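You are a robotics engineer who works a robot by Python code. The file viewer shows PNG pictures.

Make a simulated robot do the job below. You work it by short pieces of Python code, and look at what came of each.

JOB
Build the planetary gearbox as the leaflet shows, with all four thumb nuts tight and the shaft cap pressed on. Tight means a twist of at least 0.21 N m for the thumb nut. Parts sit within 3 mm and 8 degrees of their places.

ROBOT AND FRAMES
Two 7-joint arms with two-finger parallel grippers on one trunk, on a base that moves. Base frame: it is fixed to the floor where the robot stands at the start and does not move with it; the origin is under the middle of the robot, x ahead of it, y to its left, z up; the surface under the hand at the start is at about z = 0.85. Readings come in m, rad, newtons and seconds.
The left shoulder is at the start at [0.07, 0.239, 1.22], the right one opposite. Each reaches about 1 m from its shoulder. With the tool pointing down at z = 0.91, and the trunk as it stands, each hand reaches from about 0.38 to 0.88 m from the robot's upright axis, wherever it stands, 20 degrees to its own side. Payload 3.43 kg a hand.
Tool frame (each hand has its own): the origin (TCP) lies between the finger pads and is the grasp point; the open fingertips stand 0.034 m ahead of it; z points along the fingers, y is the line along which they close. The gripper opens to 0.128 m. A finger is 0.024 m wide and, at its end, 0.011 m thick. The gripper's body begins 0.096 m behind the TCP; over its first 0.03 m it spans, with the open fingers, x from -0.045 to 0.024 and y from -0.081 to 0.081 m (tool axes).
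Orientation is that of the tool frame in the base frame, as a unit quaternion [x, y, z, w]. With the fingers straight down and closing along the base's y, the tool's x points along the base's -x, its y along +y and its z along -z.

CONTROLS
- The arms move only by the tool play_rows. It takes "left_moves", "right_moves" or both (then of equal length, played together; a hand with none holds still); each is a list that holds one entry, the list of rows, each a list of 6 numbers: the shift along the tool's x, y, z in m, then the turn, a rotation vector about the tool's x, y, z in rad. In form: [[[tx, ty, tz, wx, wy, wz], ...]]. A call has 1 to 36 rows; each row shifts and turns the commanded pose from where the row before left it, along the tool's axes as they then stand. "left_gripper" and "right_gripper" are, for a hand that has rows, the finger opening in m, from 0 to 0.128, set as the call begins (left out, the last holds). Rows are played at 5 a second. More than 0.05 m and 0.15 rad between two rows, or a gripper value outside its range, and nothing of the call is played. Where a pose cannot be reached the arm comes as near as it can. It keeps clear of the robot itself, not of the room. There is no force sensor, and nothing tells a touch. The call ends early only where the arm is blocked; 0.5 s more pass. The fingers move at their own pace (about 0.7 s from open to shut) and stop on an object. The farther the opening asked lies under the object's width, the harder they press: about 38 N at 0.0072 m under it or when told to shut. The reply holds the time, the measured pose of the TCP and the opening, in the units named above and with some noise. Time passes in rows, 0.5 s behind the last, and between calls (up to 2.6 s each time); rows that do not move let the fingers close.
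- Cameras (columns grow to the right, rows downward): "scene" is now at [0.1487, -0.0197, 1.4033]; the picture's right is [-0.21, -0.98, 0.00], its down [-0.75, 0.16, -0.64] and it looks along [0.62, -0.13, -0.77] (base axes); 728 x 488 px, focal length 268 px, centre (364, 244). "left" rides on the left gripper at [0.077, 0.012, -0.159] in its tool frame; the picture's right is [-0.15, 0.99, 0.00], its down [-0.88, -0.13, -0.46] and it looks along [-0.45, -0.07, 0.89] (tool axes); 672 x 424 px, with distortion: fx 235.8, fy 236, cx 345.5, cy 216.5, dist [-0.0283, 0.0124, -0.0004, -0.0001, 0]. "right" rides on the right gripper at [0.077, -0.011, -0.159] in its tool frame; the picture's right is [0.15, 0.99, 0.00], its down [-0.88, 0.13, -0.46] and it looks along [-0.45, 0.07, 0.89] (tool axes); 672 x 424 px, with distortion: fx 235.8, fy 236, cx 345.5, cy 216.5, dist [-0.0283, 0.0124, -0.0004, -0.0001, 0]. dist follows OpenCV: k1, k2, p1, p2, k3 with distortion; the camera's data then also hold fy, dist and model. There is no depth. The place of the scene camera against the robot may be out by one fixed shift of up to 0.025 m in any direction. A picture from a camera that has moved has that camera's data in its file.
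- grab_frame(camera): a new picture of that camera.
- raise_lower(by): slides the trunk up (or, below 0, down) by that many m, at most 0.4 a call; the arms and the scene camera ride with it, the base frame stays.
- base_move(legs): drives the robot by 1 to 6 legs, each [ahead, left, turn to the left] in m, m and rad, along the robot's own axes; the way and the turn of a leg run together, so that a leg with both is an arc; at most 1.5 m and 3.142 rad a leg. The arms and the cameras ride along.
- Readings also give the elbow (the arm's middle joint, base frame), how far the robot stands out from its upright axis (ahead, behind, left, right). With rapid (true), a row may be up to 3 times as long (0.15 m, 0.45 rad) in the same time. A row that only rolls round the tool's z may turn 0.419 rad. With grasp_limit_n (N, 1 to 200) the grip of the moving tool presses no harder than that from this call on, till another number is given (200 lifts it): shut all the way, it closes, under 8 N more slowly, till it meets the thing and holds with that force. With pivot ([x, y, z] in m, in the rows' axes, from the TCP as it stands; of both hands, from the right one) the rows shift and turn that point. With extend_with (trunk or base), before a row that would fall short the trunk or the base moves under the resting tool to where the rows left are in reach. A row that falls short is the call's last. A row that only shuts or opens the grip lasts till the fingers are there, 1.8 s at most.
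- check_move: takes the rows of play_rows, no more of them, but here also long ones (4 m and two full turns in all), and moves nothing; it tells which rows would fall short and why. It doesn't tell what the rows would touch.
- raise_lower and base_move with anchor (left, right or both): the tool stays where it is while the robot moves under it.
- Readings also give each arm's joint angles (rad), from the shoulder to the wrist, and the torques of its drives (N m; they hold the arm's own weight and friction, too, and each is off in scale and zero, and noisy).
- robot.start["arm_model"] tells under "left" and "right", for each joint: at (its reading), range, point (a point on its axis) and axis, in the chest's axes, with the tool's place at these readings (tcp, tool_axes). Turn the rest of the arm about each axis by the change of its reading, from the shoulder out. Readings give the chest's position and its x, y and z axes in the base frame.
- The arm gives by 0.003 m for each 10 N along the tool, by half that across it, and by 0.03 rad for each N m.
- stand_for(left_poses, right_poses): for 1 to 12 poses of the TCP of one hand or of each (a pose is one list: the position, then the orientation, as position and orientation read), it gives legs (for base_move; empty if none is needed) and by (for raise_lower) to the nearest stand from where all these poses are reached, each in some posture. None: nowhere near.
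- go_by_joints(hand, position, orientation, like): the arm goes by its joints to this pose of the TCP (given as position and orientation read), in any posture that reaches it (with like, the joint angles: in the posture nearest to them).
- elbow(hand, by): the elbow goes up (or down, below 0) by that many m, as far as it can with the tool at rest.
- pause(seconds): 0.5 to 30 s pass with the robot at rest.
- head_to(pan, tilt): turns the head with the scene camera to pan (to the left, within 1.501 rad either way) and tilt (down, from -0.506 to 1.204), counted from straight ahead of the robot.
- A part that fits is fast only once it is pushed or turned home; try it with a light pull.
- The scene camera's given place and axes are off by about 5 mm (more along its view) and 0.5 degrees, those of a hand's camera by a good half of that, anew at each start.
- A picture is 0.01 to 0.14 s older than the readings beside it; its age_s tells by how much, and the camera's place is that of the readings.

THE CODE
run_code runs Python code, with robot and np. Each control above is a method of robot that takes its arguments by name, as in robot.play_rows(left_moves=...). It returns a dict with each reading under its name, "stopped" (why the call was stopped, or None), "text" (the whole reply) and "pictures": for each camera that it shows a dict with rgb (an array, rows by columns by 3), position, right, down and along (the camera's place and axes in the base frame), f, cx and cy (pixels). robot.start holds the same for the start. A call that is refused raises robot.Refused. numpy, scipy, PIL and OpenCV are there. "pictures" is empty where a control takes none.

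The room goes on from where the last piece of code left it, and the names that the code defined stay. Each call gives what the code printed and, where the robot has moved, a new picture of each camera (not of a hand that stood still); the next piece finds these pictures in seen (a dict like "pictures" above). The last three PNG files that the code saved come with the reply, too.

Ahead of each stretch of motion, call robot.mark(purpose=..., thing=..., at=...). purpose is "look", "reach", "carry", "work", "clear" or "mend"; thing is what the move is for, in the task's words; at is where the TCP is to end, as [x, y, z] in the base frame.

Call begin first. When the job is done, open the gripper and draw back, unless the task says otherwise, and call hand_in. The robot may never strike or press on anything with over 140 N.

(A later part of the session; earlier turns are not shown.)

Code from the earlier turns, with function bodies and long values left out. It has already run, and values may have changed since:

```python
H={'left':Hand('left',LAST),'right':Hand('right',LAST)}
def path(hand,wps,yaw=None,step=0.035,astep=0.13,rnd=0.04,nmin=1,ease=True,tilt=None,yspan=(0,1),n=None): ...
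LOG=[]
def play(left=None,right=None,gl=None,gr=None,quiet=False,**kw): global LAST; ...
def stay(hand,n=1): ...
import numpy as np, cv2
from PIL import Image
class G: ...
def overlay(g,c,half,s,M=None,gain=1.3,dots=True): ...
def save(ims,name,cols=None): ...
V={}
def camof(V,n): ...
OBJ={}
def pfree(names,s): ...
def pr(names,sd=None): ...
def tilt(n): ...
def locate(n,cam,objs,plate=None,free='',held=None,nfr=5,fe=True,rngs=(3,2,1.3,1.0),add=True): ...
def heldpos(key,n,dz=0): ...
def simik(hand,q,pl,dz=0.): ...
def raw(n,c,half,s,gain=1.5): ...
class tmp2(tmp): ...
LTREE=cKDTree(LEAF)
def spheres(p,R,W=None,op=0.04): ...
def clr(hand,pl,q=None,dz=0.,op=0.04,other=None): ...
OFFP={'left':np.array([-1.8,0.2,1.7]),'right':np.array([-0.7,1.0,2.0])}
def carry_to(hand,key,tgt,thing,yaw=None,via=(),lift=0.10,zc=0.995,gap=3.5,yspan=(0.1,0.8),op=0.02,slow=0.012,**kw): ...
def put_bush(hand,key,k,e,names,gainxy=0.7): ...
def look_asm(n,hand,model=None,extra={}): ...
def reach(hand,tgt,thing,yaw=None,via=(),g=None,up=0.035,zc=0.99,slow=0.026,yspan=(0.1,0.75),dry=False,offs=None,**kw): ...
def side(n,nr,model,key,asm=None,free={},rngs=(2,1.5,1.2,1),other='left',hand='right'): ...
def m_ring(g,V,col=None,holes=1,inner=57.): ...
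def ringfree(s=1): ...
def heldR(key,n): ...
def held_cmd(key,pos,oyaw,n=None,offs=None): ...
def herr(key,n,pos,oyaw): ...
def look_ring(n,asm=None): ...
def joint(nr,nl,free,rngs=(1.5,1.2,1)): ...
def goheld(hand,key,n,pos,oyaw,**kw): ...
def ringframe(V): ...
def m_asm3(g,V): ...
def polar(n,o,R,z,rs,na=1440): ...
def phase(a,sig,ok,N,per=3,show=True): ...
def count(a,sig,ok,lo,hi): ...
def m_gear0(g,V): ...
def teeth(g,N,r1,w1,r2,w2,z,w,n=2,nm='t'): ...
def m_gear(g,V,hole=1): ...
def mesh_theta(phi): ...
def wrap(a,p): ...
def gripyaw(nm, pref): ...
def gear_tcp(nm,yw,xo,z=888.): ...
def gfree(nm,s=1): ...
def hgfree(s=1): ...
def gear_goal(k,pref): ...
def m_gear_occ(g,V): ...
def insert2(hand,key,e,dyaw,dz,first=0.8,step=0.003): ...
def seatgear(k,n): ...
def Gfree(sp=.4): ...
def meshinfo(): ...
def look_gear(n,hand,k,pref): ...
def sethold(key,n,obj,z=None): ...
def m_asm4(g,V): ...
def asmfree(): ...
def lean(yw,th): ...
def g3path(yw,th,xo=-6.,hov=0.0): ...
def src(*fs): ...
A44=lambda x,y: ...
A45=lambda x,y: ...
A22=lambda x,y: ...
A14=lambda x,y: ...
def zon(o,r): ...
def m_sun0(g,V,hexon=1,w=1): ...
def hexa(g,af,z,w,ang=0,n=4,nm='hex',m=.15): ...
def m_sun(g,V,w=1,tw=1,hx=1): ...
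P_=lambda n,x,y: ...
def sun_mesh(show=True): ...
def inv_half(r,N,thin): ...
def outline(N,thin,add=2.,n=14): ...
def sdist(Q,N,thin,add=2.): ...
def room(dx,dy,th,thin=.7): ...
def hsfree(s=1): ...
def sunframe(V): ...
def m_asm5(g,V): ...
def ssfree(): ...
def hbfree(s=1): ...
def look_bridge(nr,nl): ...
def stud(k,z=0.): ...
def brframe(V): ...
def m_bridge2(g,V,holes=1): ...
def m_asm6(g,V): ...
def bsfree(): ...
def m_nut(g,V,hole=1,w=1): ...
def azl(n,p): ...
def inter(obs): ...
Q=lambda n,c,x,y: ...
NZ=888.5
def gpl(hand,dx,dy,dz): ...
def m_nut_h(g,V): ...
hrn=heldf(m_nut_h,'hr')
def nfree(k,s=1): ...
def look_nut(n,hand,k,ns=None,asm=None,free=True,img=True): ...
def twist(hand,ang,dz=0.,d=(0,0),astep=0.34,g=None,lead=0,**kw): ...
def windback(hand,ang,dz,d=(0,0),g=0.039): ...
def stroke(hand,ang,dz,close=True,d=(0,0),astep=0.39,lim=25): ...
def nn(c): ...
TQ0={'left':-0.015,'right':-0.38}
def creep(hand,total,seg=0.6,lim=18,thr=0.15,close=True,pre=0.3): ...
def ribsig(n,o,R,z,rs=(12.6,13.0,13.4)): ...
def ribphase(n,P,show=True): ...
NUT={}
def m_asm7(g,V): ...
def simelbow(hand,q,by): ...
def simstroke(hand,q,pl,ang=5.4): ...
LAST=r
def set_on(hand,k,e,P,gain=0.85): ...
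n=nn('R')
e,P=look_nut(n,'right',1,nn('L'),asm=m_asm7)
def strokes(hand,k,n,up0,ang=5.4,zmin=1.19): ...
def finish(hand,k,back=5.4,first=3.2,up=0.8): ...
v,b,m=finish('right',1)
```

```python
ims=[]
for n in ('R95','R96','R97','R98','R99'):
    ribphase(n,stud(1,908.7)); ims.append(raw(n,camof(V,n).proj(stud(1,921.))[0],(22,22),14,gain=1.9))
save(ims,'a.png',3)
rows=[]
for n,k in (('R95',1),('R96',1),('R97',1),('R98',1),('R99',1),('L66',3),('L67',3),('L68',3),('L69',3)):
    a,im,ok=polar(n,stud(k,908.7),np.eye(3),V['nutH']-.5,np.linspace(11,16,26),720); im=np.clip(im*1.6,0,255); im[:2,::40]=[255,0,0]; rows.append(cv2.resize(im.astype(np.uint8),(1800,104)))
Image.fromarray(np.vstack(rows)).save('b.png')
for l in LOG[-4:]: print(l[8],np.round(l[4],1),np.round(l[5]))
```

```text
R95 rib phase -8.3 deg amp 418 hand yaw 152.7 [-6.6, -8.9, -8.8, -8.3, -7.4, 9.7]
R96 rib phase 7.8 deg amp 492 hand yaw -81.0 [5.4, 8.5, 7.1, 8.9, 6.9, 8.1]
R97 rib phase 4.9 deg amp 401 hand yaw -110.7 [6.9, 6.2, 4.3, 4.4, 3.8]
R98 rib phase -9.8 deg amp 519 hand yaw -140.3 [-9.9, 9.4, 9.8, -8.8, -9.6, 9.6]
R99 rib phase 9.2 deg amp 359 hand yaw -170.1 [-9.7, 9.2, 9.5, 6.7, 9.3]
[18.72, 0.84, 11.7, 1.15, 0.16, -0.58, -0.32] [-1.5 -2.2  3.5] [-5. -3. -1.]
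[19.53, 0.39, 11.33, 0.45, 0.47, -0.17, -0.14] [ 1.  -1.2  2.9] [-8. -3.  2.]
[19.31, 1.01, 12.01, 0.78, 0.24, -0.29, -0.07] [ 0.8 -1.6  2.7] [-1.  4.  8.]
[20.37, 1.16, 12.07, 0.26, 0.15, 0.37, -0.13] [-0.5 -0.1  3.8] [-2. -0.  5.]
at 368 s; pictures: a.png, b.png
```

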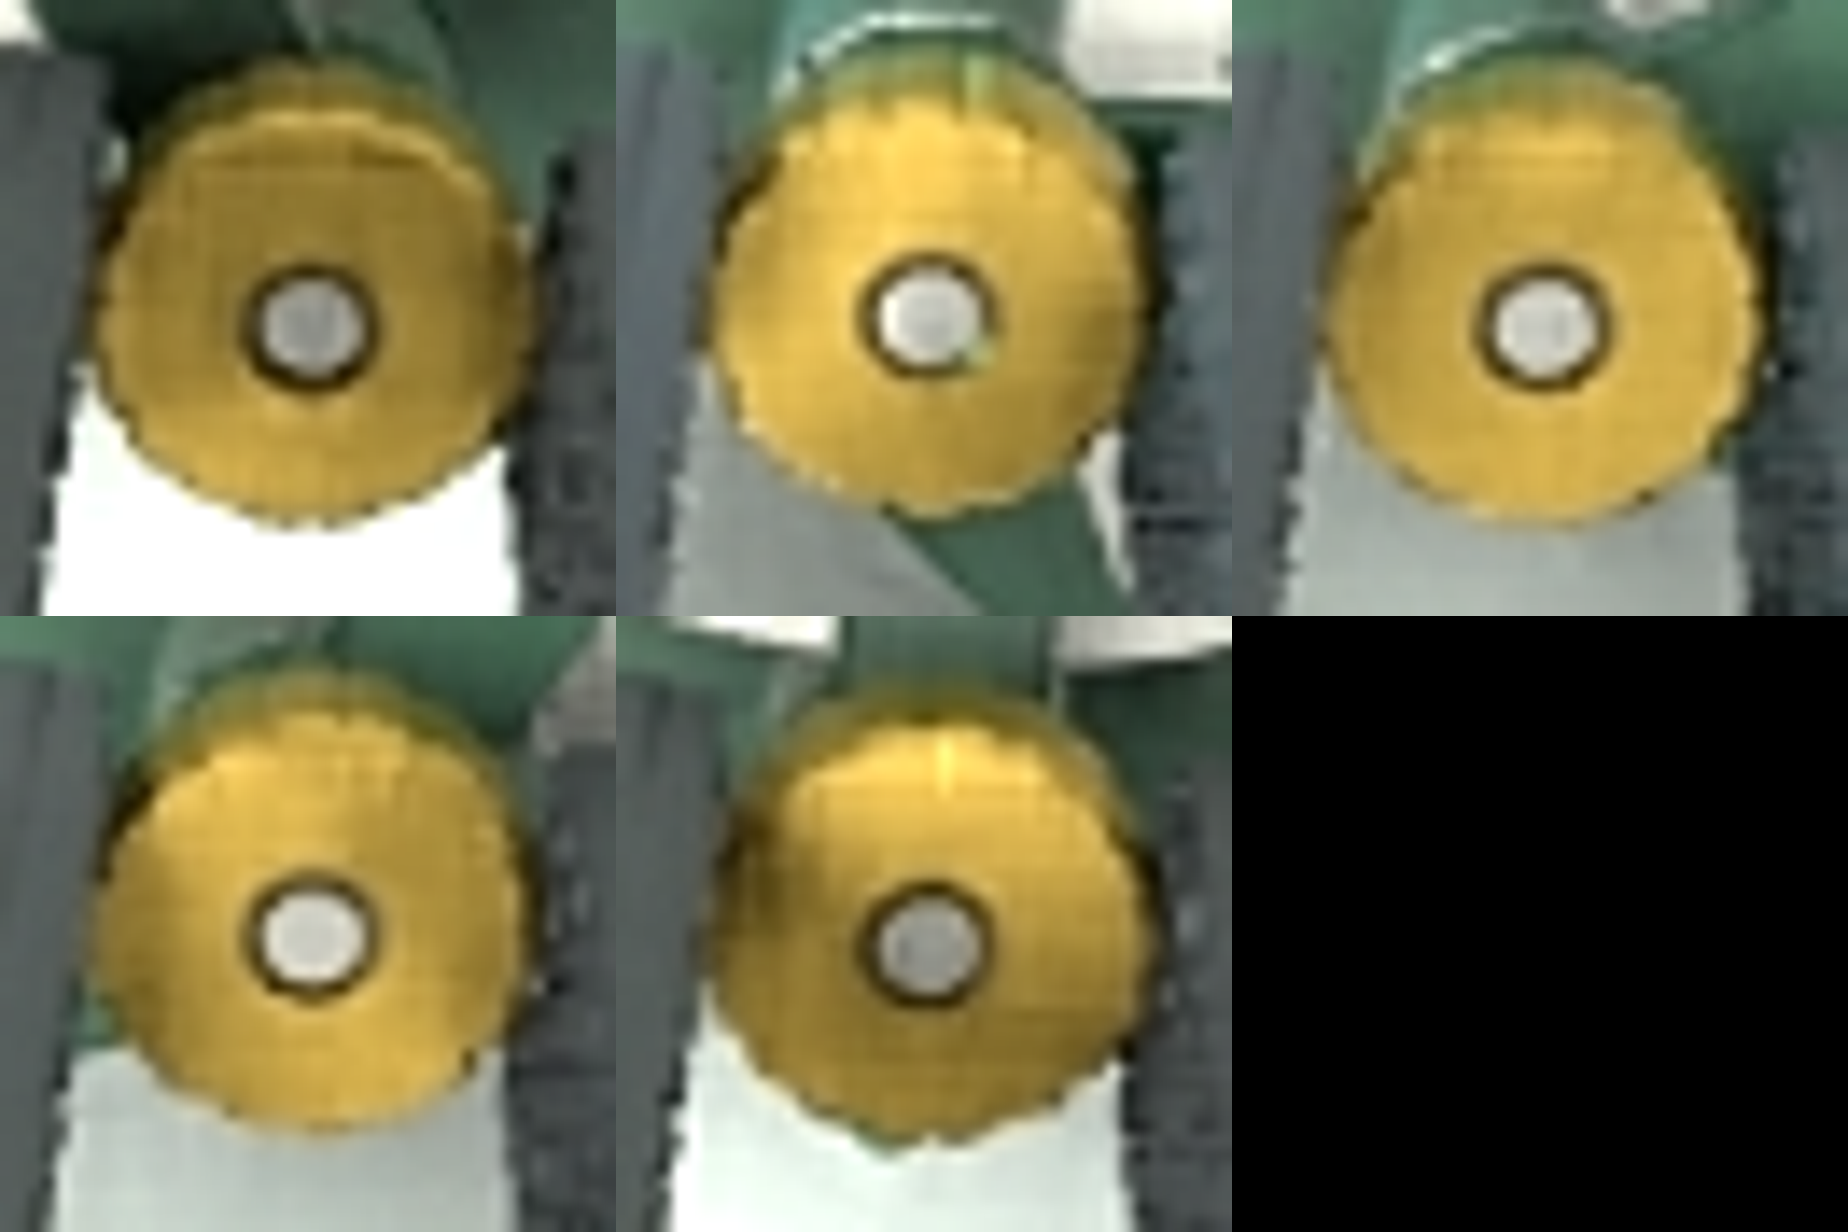

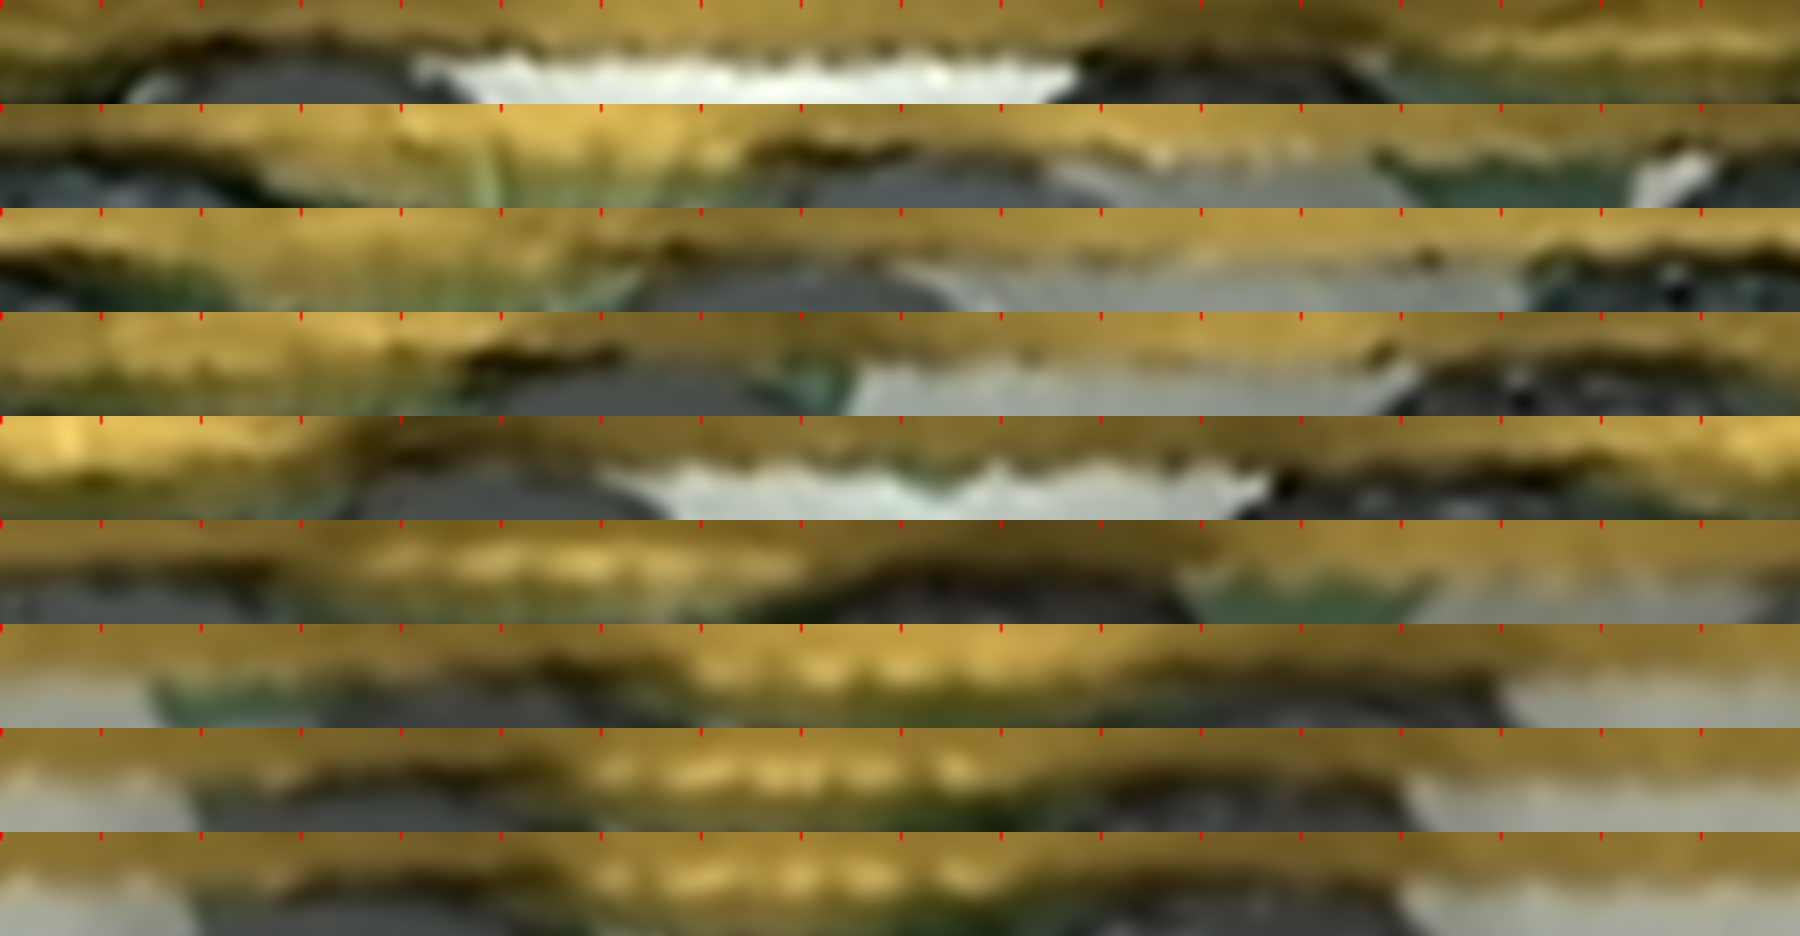

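```python
def leave_to(hand,tgt,yaw,via,offs,up=0.075,zc=0.99,slow=0.026,yspan=(0.05,0.75),lead=1,**kw):
    t=(np.array(tgt,float)-offs)*1e-3; cur=H[hand].p.copy()
    pl=stay(hand,lead)+path(hand,[cur+[0,0,up]]+list(via)+[[t[0],t[1],zc],t+[0,0,slow]],yaw=yaw,step=0.045,rnd=0.05,yspan=yspan,**kw)
    with tmp2(hand,pl[-1]): pl+=path(hand,[t],step=0.01,ease=False)
    return pl
pl=leave_to('right',[V['n2x'],V['n2y'],NZ+.5],-0.26,[[0.58,0.12,1.02]],np.array([-.6,-1.2,1.8]),astep=0.26,yspan=(0.08,0.7))
q=clr('right',pl,op=0.044)
with tmp2('right',pl[-1]):
    t=stud(2,962.)*1e-3; p2=path('right',[pl[-1][0]+[0,0,.11],[t[0],t[1],1.01],t],yaw=1.45,step=0.045,rnd=0.05,yspan=(0.35,0.9)); simstroke('right',q,p2)
robot.mark(purpose='reach',thing='thumb nut',at=list(pl[-1][0]))
r=play(right=pl,gr=0.044,rapid=True)
n=nn('R'); b,m,sd=locate(n,'right',['n2'],None,{},None); sethold('hr',n,'n2')
save([overlay(b(V),camof(V,n).proj([V['n2x'],V['n2y'],860])[0],(60,45),7,m)],'a.png')
```

```text
right rows 26 {'leaf': (0.065, 'arm2', 25), 'wall': (0.018, 'wrist', 25), 'rwall': (0.477, 'arm1', 12), 'other': (0.151, 'wrist', 3)} q [ 1.39  0.06 -1.78  0.77 -1.54  1.29 -2.2 ] margin [1.34 0.29 0.72 0.38 1.07 0.58 0.8 ]
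  start [ 1.54  0.11 -1.84  2.03 -1.72  1.34 -2.69] end [ 1.1   0.13 -1.43  2.02 -1.97  1.82  2.56] elb z 1.28 1.11 leaf -0.021 margin [1.35 0.46 0.72 0.46 0.89 0.18 0.28]
r t373.7 cmd [0.8991 0.0148 0.8872] yaw -0.260 err [-0.8 -2.1  3.5] [ 0.  2. -1.] op 0.0436 q [ 1.4   0.09 -1.76  0.84 -1.56  1.3  -2.16] elb [ 0.63 -0.18  1.22] ch 1.299
fit n [139] rms [0.33]
R100 off [-0.83 -2.06  3.73] tilt [ 0.5  2.6 -0.3] at [898.24  12.73 890.93]
hr [-0.1052  0.894  41.0647] tilt in hand [ 0.1 -2.6]
at 374 s; pictures: scene, right, a.png
```

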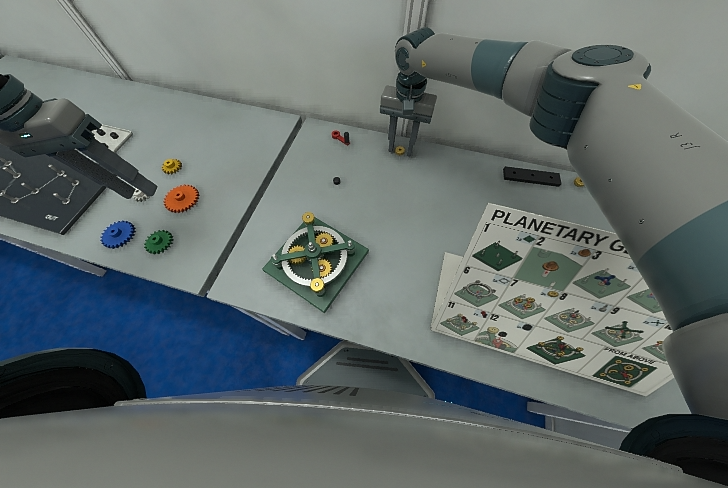

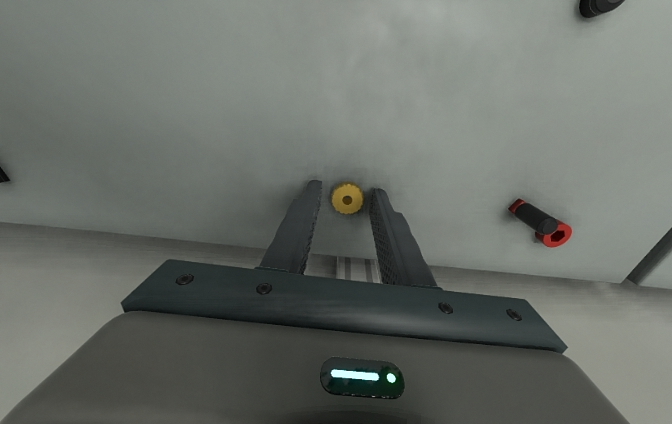

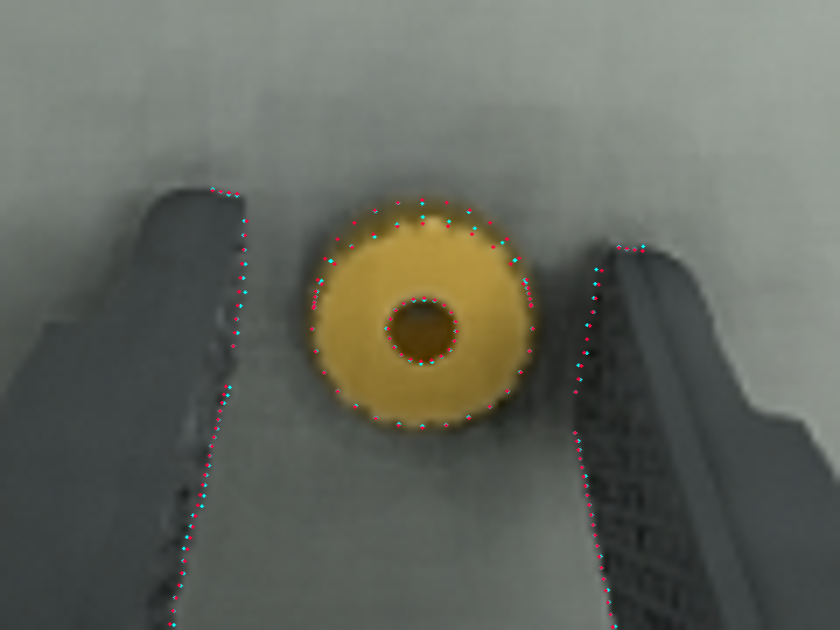

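```python
r=play(right=gpl('right',-.1,.7,-2.3),gr=0.,grasp_limit_n=25)
V['hrx']=V['hry']=0.; V['hrz']=38.6; del OBJ['n2']
n=nn('R'); b,m,sd=locate(n,'right',[],None,nfree('hr'),hrn,fe=False); pr('hrx hry hrz',sd); print(heldpos('hr',n))
for k,yw in ((0,1.55),(2,1.45)):
    for by in (0,0.02,0.04):
        t=stud(k,962.)*1e-3; p2=path('right',[H['right'].p+[0,0,.12],[t[0],t[1],1.015],t],yaw=yw,step=0.045,rnd=0.05,yspan=(0.35,0.9)); print(k,by,end='')
        q=simik('right',LAST['right_joint angles'],p2)[-1][0]; q=simelbow('right',q,by*(2 if k==2 else 1))
        simstroke('right',q,p2[-1:])
```

```text
r t374.8 cmd [0.8993 0.0154 0.8849] yaw -0.260 err [-1.4 -1.4  2.8] [-1.  6. -1.] op 0.0268 q [ 1.39  0.08 -1.76  0.82 -1.56  1.3  -2.17] elb [ 0.63 -0.17  1.22] ch 1.299
fit n [59] rms [0.33]
R101 off [-0.84 -1.57  2.98] tilt [-1.3  5.9 -0.2] at [898.5   13.87 887.88]
hrx=0.60(0.24) hry=-0.05(0.08) hrz=38.22(0.55)
[897.6801  13.9236 849.6629]
0 0  start [ 1.51 -0.28 -1.8   1.73 -1.66  1.37 -2.72] end [ 1.16 -0.25 -1.55  1.72 -1.95  1.75  2.58] elb z 1.27 1.14 leaf -0.004 margin [1.45 0.12 0.77 0.79 0.91 0.26 0.28]
0 0.02  start [ 1.57 -0.29 -1.84  1.73 -1.62  1.3  -2.71] end [ 1.35 -0.26 -1.7   1.72 -1.8   1.53  2.65] elb z 1.29 1.20 leaf 0.053 margin [1.4  0.11 0.72 0.79 1.07 0.48 0.29]
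0 0.04  start [ 1.62 -0.31 -1.89  1.73 -1.58  1.24 -2.71] end [ 1.55 -0.3  -1.87  1.72 -1.64  1.28  2.68] elb z 1.31 1.28 leaf 0.117 margin [1.35 0.09 0.68 0.79 1.22 0.72 0.29]
2 0  start [ 1.53  0.11 -1.82  2.04 -1.73  1.36 -2.69] end [ 1.07  0.13 -1.4   2.03 -1.99  1.87  2.55] elb z 1.27 1.10 leaf -0.029 margin [1.44 0.51 0.74 0.47 0.87 0.14 0.32]
2 0.02  start [ 1.63  0.07 -1.92  2.04 -1.68  1.23 -2.67] end [ 1.28  0.14 -1.62  2.03 -1.86  1.62  2.65] elb z 1.31 1.18 leaf 0.034 margin [1.34 0.48 0.64 0.47 1.   0.39 0.33]
2 0.04  start [ 1.73  0.03 -2.03  2.04 -1.63  1.1  -2.66] end [ 1.5   0.1  -1.84  2.03 -1.76  1.36  2.71] elb z 1.35 1.26 leaf 0.095 margin [1.24 0.43 0.54 0.47 1.1  0.65 0.29]
at 375 s; pictures: scene, right
```

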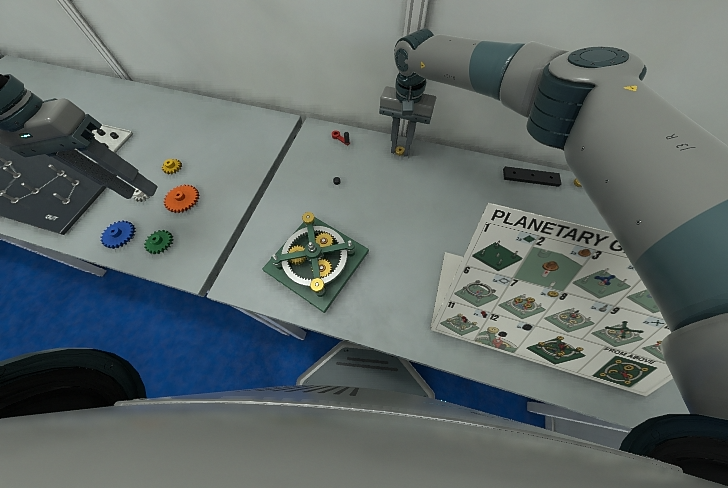

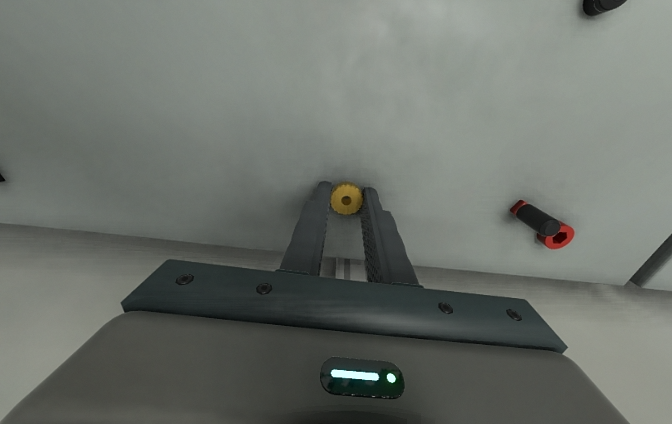

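```python
OFFP['right']=np.array([0.,-1.3,3.3]); V['hrx']=0.4; V['hrz']=38.1
pl=carry_to('right','hr',stud(0,923.),'thumb nut',yaw=1.55,lift=0.125,zc=1.015,gap=5.,op=0.027,yspan=(0.3,0.9),astep=0.26)
with tmp2('right',pl[-1]): st=twist('right',5.4,15)
q=simelbow('right',simik('right',LAST['right_joint angles'],pl)[-1][0],0.04); clr('right',st,q=q,op=.04)
r=play(right=pl,rapid=True)
r=robot.elbow(hand='right',by=float(1.312-r['right_elbow'][2])); LAST=r; print(r['stopped'],r['right_joint angles'],r['right_elbow'])
simstroke('right',LAST['right_joint angles'],stay('right'))
e,P=look_nut(nn('R'),'right',0,nn('L'),asm=m_asm7); print(e)
```

```text
right rows 20 {'leaf': (0.066, 'arm2', 0), 'wall': (0.018, 'wrist', 2), 'rwall': (0.485, 'arm1', 19), 'other': (0.148, 'wrist', 19)} q [ 1.51 -0.28 -1.8   1.72 -1.66  1.37 -2.72] margin [1.38 0.12 0.77 0.76 1.2  0.58 0.24]
right rows 16 {'leaf': (0.118, 'arm2', 15), 'wall': (0.289, 'arm2', 13), 'rwall': (0.485, 'arm1', 15), 'other': (0.092, 'cam', 9)} q [ 1.55 -0.3  -1.87  1.71 -1.63  1.28  2.68] margin [1.35 0.09 0.68 0.79 1.23 0.72 0.32]
r t379.3 cmd [0.5189 0.297  0.9628] yaw 1.550 err [ 2.1 -2.   4.9] [-0. -0. -5.] op 0.0268 q [ 1.52 -0.28 -1.79  1.74 -1.66  1.38 -2.71] elb [ 0.62 -0.02  1.27] ch 1.302
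None [1.602, -0.304, -1.862, 1.735, -1.595, 1.271, -2.7] [0.6151, -0.016, 1.3046]
  start [ 1.59 -0.3  -1.87  1.72 -1.6   1.26 -2.72] end [ 1.44 -0.27 -1.79  1.71 -1.72  1.41  2.66] elb z 1.30 1.24 leaf 0.089 margin [1.38 0.1  0.69 0.79 1.14 0.6  0.28]
fit n [701] rms [0.29]
R102 off [ 0.1  -2.15  4.28] tilt [-3.3 -2.4 -5. ] at [519.02 294.84 967.08]
fit n [610] rms [0.43]
fit n [701, 609] rms [0.3, 0.43]
hrx=0.69(0.08) hry=-0.21(0.07) hrz=38.09(0.15)
nut bottom z 929.04  nut-stud [ 0.36 -1.28]  tcp-stud [ 0.15 -0.56] off [ 0.13 -2.17  4.33] tilt [-3.  -2.1 -5.1] tq -0.38
[-0.3592  1.283 ]
at 380 s; pictures: scene, right, a.png
```

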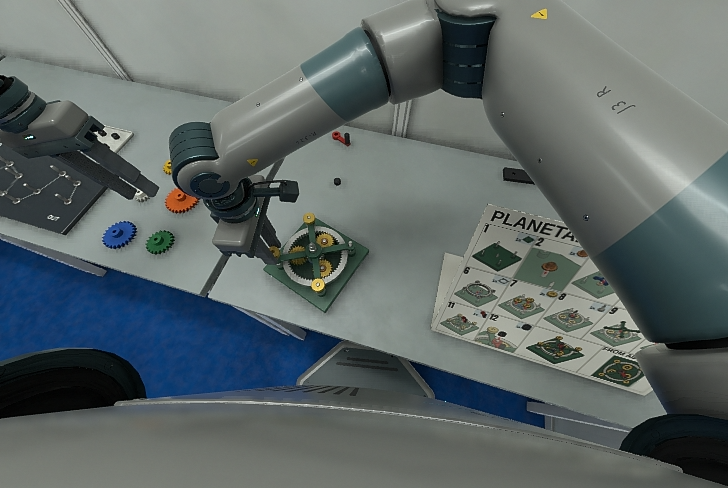

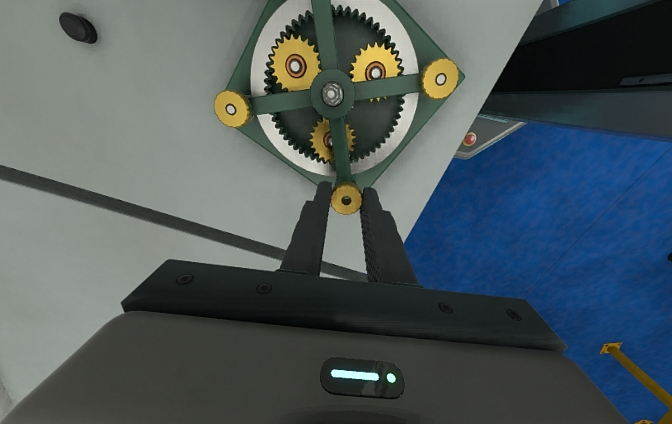

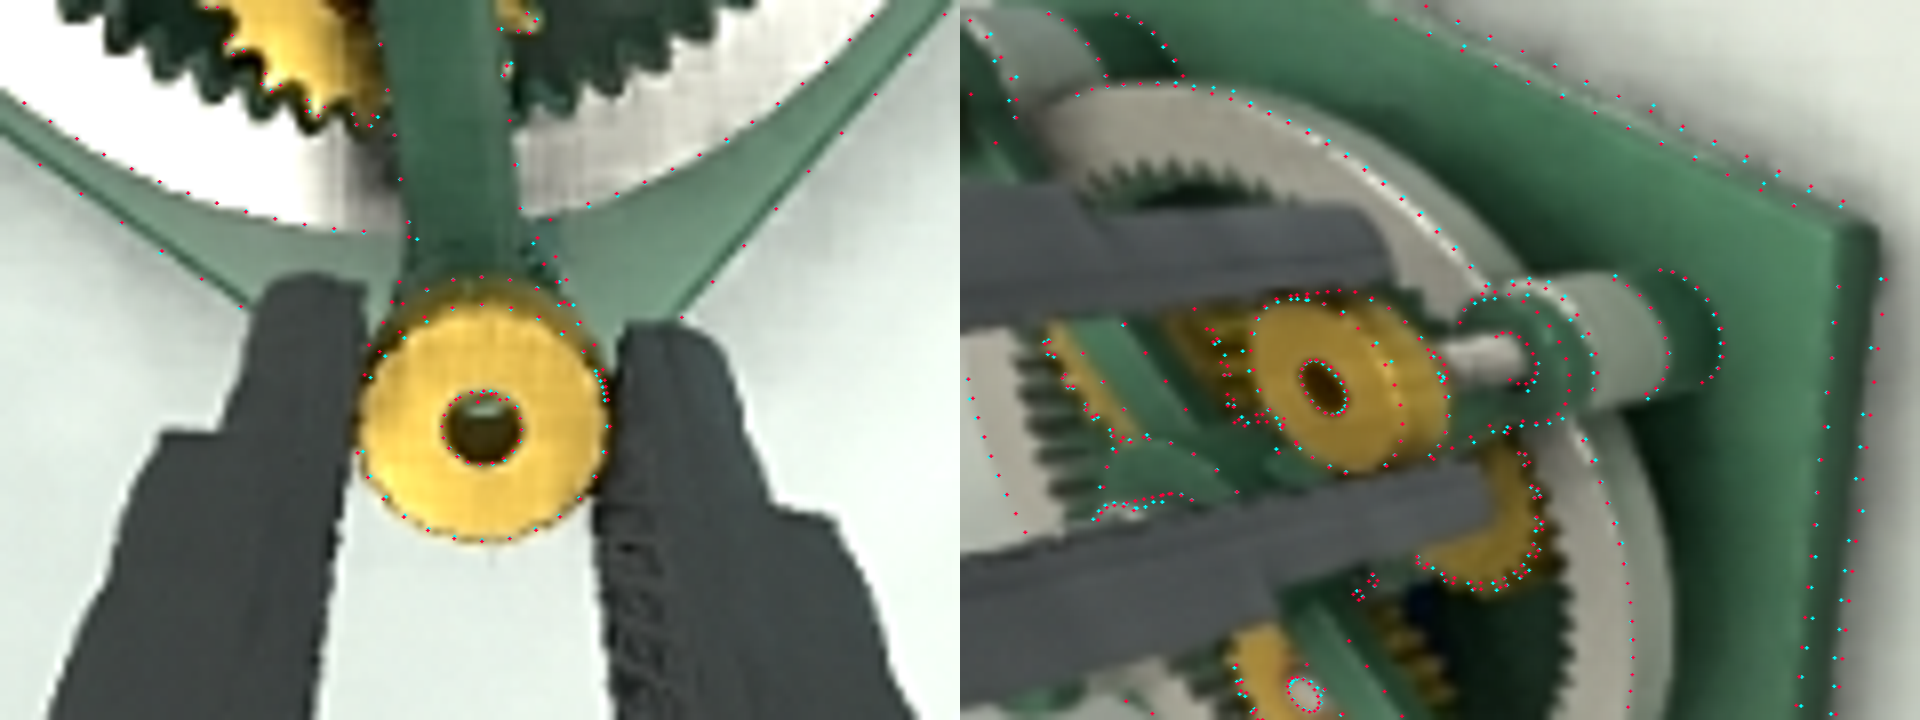

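```python
robot.mark(purpose='carry',thing='thumb nut',at=list(stud(0,952.)*1e-3))
e,P=set_on('right',0,e,P); print(LAST['right_joint torques']); simstroke('right',LAST['right_joint angles'],stay('right'))
```

```text
r t381.2 cmd [0.5186 0.2981 0.9538] yaw 1.550 err [ 0.8 -1.3  4.3] [-0. -0. -5.] op 0.0268 q [ 1.59 -0.31 -1.88  1.73 -1.61  1.26 -2.7 ] elb [ 0.61 -0.01  1.3 ] ch 1.303
fit n [702] rms [0.3]
R103 off [ 0.2  -2.73  4.3 ] tilt [-3.3 -0.8 -5.2] at [518.81 295.36 958.06]
fit n [564] rms [0.43]
fit n [700, 565] rms [0.31, 0.42]
hrx=0.73(0.08) hry=-0.19(0.07) hrz=37.95(0.15)
nut bottom z 920.16  nut-stud [ 0.06 -0.81]  tcp-stud [-0.12 -0.05] off [ 0.22 -2.75  4.35] tilt [-3.  -0.6 -5.2] tq -0.42
r t382.2 cmd [0.5186 0.2985 0.9457] yaw 1.550 err [ 0.2 -1.1  7. ] [-3. -6. -5.] op 0.0268 q [ 1.6  -0.32 -1.89  1.72 -1.6   1.24 -2.7 ] elb [ 0.61 -0.01  1.3 ] ch 1.298
fit n [697] rms [0.3]
R104 off [ 0.27 -2.48  6.22] tilt [-3.1 -3.8 -5. ] at [518.86 296.   951.91]
fit n [536] rms [0.43]
fit n [697, 538] rms [0.3, 0.42]
hrx=0.75(0.08) hry=-0.20(0.07) hrz=38.11(0.15)
nut bottom z 913.84  nut-stud [ 0.23 -0.16]  tcp-stud [0.01 0.61] off [ 0.29 -2.49  6.25] tilt [-3.  -3.6 -5. ] tq -0.41
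[19.41, 0.22, 10.7, 0.13, 0.38, -0.26, -0.41]
  start [ 1.59 -0.31 -1.9   1.71 -1.6   1.24 -2.72] end [ 1.42 -0.28 -1.81  1.69 -1.74  1.4   2.66] elb z 1.29 1.23 leaf 0.078 margin [1.38 0.09 0.66 0.81 1.12 0.61 0.28]
at 382 s; pictures: scene, right, a.png
```

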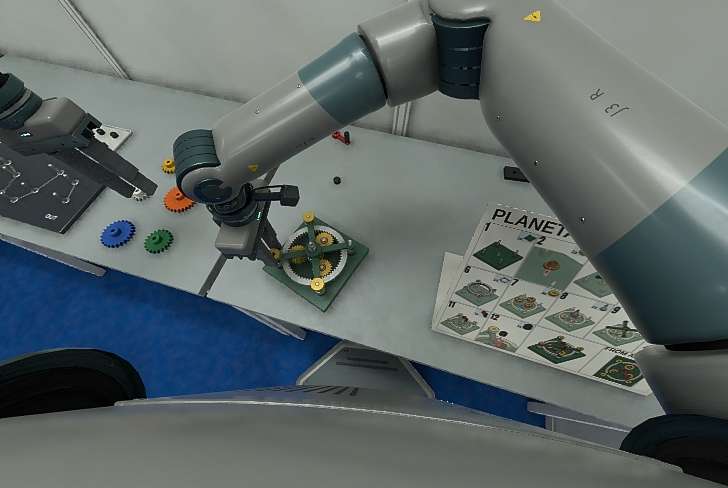

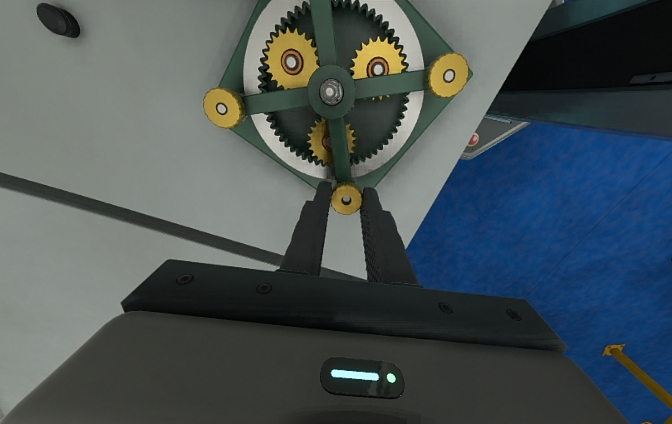

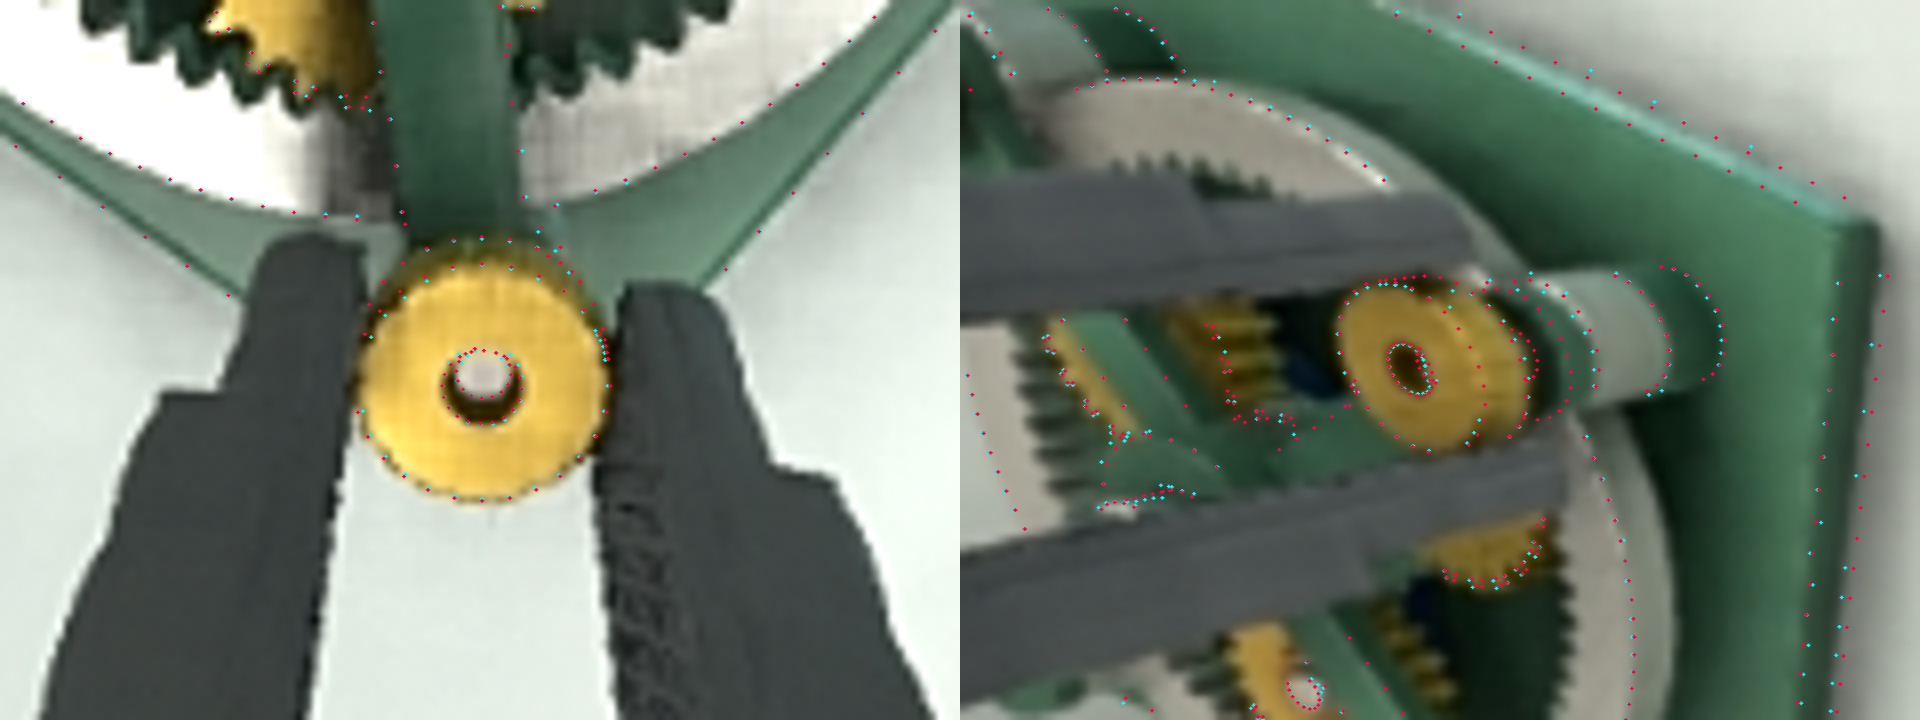

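```python
def pred_leaf(hand,ang=5.4):
    st=twist(hand,ang,2); o=simik(hand,LAST[hand+'_joint angles'],st); lf=1
    for (p,R,_),(qq,W) in zip(st,o): C,rr,nm=spheres(p,R,W,.04); lf=min(lf,(LTREE.query(C)[0]-rr).min())
    return lf,o[-1][0]
def strokes(hand,k,n,up0,ang=5.4,d0=(0,0)):
    n0=hand[0].upper(); o0='L' if n0=='R' else 'R'
    for i in range(n):
        r=windback(hand,ang,up0 if i==0 else 0.6,d=d0 if i==0 else (0,0)); lf,qe=pred_leaf(hand,ang); print('  back: elbow',r[hand+'_elbow'],'leaf ahead %.3f'%lf,np.round(qe,2),r['stopped'])
        if r['stopped'] or lf<0.04: return False
        r=stroke(hand,ang,1.7); v=nn(n0); e,P=look_nut(v,hand,k,nn(o0),asm=m_asm7,img=(i==n-1)); ribphase(v,stud(k,P[2]))
        if r['stopped'] or abs(r[hand+'_joint torques'][6]-TQ0[hand])>0.25: return False
    return True
robot.mark(purpose='work',thing='thumb nut',at=list(H['right'].p+[0,0,-0.005]))
ribphase('R104',stud(0,913.8)); r=stroke('right',5.4,0.9,close=False,d=(0,-0.4))
n=nn('R'); e,P=look_nut(n,'right',0,nn('L'),asm=m_asm7,img=False); ribphase(n,stud(0,P[2]))
if P[2]<913.2 and r['right_elbow'][2]>1.19: print(strokes('right',0,3,1.7))
```

```text
R104 rib phase -8.4 deg amp 787 hand yaw 88.5 [-7.5, -9.1, -8.1, -8.3, -9.1, -8.6]
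r t385.7 cmd [0.5186 0.2981 0.9448] yaw -3.850 err [-0.6 -0.7  5.8] [-1. -2.  4.] op 0.0268 q [ 1.51 -0.29 -1.81  1.73 -1.67  1.36  2.69] elb [ 0.61 -0.02  1.26] ch 1.294
fit n [764] rms [0.34]
R105 off [-0.16 -2.45  5.94] tilt [-1.  -2.4  4.6] at [518.43 295.64 950.73]
fit n [481] rms [0.42]
fit n [764, 481] rms [0.34, 0.42]
hrx=0.69(0.10) hry=-0.07(0.07) hrz=38.15(0.21)
nut bottom z 912.56  nut-stud [ 0.14 -0.08]  tcp-stud [-0.45  0.32] off [-0.13 -2.44  5.92] tilt [-1.1 -2.2  4.5] tq -0.36
R105 rib phase 2.7 deg amp 453 hand yaw 139.7 [4.3, 3.2, 2.1, 2.4, 2.8, 1.4]
  back: elbow [0.6139, -0.0107, 1.2942] leaf ahead 0.082 [ 1.43 -0.27 -1.78  1.71 -1.73  1.42  2.67] None
r t393.4 cmd [0.5186 0.2981 0.9448] yaw -3.850 err [ 1.2 -2.8  3.9] [-4.  1. -5.] op 0.0266 q [ 1.48 -0.29 -1.82  1.72 -1.68  1.36  2.68] elb [ 0.61 -0.02  1.26] ch 1.301
fit n [769] rms [0.34]
R106 off [ 0.84 -2.97  4.35] tilt [-4.1  2.   7.5] at [519.42 295.12 949.15]
fit n [495] rms [0.42]
fit n [770, 494] rms [0.34, 0.42]
hrx=-0.19(0.11) hry=-0.11(0.07) hrz=37.64(0.21)
nut bottom z 911.52  nut-stud [ 0.3  -0.12]  tcp-stud [ 0.39 -0.3 ] off [ 0.83 -2.97  4.36] tilt [-4.   1.9  7.6] tq -0.27
R106 rib phase -6.5 deg amp 439 hand yaw 139.8 [-6.0, -6.6, -7.2, -6.1, -6.1, -5.8]
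  back: elbow [0.6104, -0.007, 1.2997] leaf ahead 0.093 [ 1.46 -0.28 -1.81  1.7  -1.71  1.38  2.67] None
r t401.2 cmd [0.5186 0.2981 0.9437] yaw -3.850 err [-0.4 -1.5  4.3] [-5.  4. -0.] op 0.0268 q [ 1.48 -0.29 -1.82  1.72 -1.69  1.36  2.68] elb [ 0.61 -0.02  1.26] ch 1.304
fit n [765] rms [0.33]
R107 off [-0.13 -2.25  4.28] tilt [-4.5  0.9  2. ] at [518.46 295.84 947.98]
fit n [489] rms [0.43]
fit n [765, 489] rms [0.33, 0.43]
hrx=0.82(0.11) hry=-0.06(0.07) hrz=37.77(0.22)
nut bottom z 910.22  nut-stud [ 0.12 -0.11]  tcp-stud [-0.53  0.41] off [-0.12 -2.25  4.29] tilt [-4.4  0.9  2. ] tq -0.31
R107 rib phase 2.9 deg amp 477 hand yaw 139.5 [4.7, 3.2, 2.4, 3.1, 1.7]
  back: elbow [0.614, -0.0127, 1.2976] leaf ahead 0.076 [ 1.4  -0.27 -1.78  1.7  -1.75  1.44  2.66] None
r t409.0 cmd [0.5186 0.2981 0.9426] yaw -3.850 err [-0.9 -1.2  4.6] [-3.  3. -2.] op 0.027 q [ 1.47 -0.29 -1.81  1.71 -1.7   1.37  2.68] elb [ 0.62 -0.02  1.26] ch 1.302
fit n [774] rms [0.34]
R108 off [ 0.38 -2.68  4.64] tilt [-3.7  1.7  0.3] at [518.96 295.41 947.23]
fit n [484] rms [0.43]
fit n [774, 485] rms [0.34, 0.43]
hrx=0.12(0.11) hry=-0.05(0.07) hrz=37.93(0.22)
nut bottom z 909.32  nut-stud [ 0.05 -0.07]  tcp-stud [-0.07  0.  ] off [ 0.36 -2.69  4.65] tilt [-3.6  1.6  0.3] tq -0.37
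R108 rib phase -4.7 deg amp 484 hand yaw 139.4 [-1.8, -5.2, -4.6, -5.8, -3.2, -5.7]
True
at 409 s; pictures: scene, right, a.png
```

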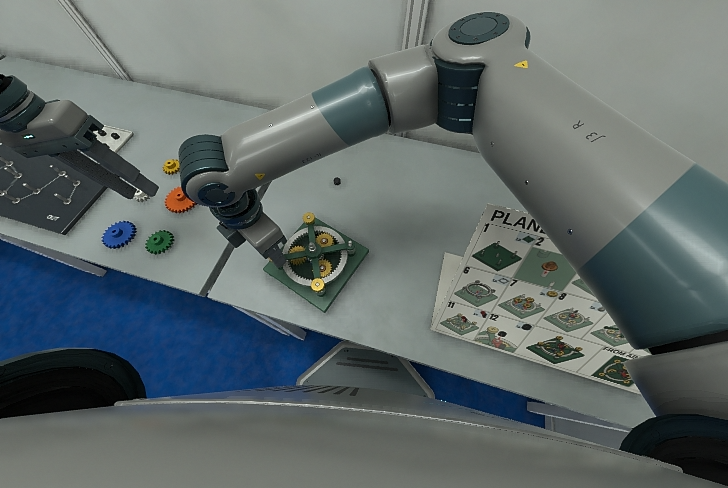

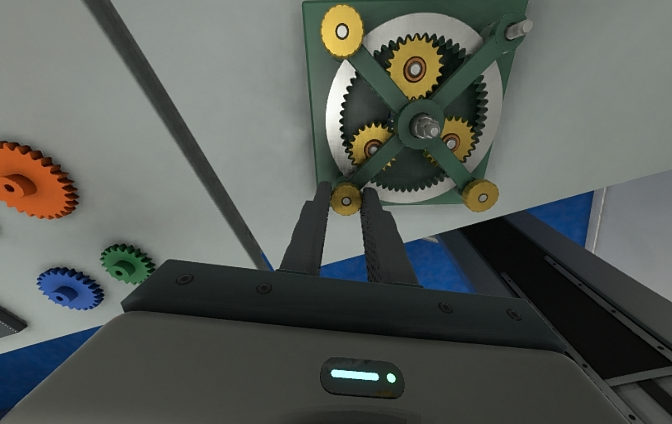

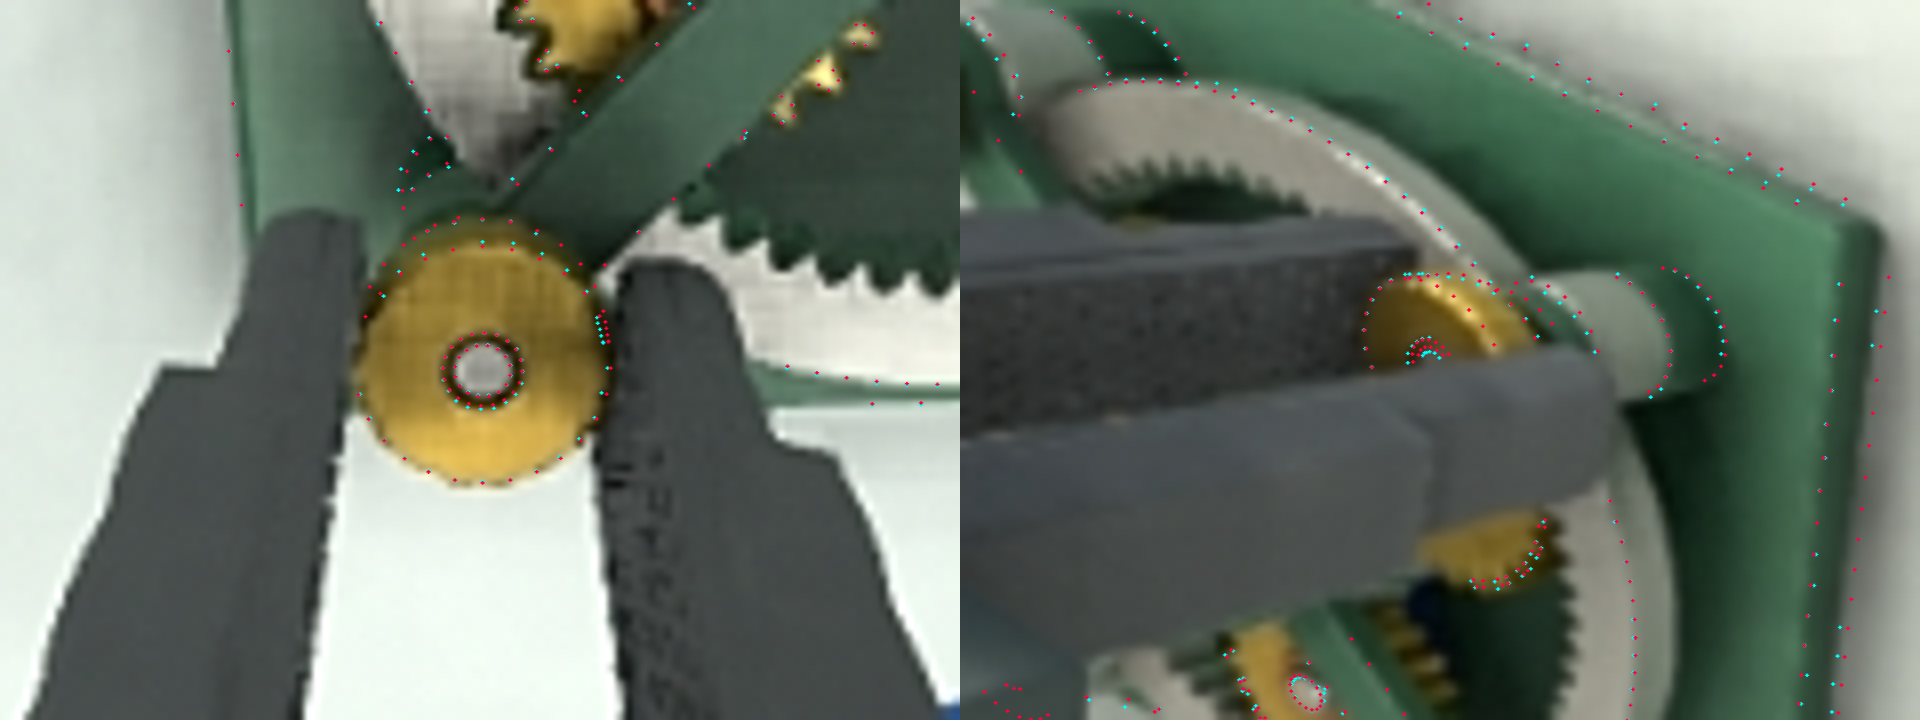

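```python
def finish(hand,k,back=5.4,first=3.3,up=0.9,seg=0.26,need=2,wind=True):
    n0=hand[0].upper()
    if wind: r=windback(hand,back,up)
    r=stroke(hand,first,first*.2+.3,lim=200); done=first; ph0=None; still=0; tot=0
    while True:
        tq=r[hand+'_joint torques'][6]-TQ0[hand]; v=nn(n0); NUT[k]=1; V['nz%d'%k]=V.get('nz%d'%k,908.6)
        b,m,sd=locate(v,hand,[],m_asm7,pfree('nz%d'%k,1),None,fe=False,rngs=(2.5,1.5,1.2,1)); ph=ribphase(v,stud(k,V['nz%d'%k]),show=False)
        d=None if ph0 is None else (ph0-ph+2.5)%20-2.5; print('== turned %.2f tq %.2f nut z %.2f rib %.1f advance'%(done,tq,V['nz%d'%k],ph),d,'op',r[hand+'_opening']); ph0=ph
        still=still+1 if (d is not None and abs(d)<2.5) else 0
        if still>=need or done+seg>back+.05 or r['stopped'] or abs(tilt(v)[2])>40: return v,b,m
        r=play(**{hand:twist(hand,seg,0.03,astep=0.27)},rapid=True,quiet=True); done+=seg
v,b,m=finish('right',0)
```

```text
r t415.6 cmd [0.5186 0.2981 0.9425] yaw -1.750 err [ 0.1 -3.8  4.8] [-7.  2. -5.] op 0.0266 q [ 1.53 -0.3  -1.87  1.71 -1.65  1.29  0.59] elb [ 0.61 -0.02  1.28] ch 1.304
fit n [358] rms [0.33]
R109 off [ 0.48 -2.59  5.06] tilt [-6.5  2.3 -2.6] at [519.07 295.49 947.59]
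== turned 3.30 tq 0.07 nut z 908.91 rib 6.2 advance None op 0.0266
fit n [347] rms [0.33]
R110 off [ 0.57 -2.82  4.63] tilt [-5.3  2.4  2.1] at [519.16 295.27 947.13]
== turned 3.56 tq 0.09 nut z 908.80 rib -8.4 advance 14.572606182658735 op 0.0266
fit n [460] rms [0.33]
R111 off [ 0.73 -2.44  4.76] tilt [-3.1  2.2  7.8] at [519.32 295.64 947.23]
== turned 3.82 tq 0.21 nut z 908.79 rib -0.8 advance 12.454309457663818 op 0.0266
fit n [572] rms [0.34]
R112 off [ 2.02 -1.67  4.96] tilt [-3.2  4.3 11.3] at [520.61 296.42 947.4 ]
== turned 4.08 tq 0.33 nut z 908.73 rib -8.8 advance 7.955532280866249 op 0.0266
fit n [640] rms [0.31]
R113 off [ 1.88 -2.12  4.81] tilt [-7.4  3.4 13.2] at [520.46 295.97 947.22]
== turned 4.34 tq 0.44 nut z 908.66 rib -8.9 advance 0.14274834251508928 op 0.0263
fit n [708] rms [0.33]
R114 off [ 1.08 -2.6   4.62] tilt [-6.9  2.4  8.4] at [519.67 295.49 947.  ]
== turned 4.60 tq 0.25 nut z 908.42 rib 9.6 advance 1.5196713219718347 op 0.0266
at 420 s; pictures: scene, right
```

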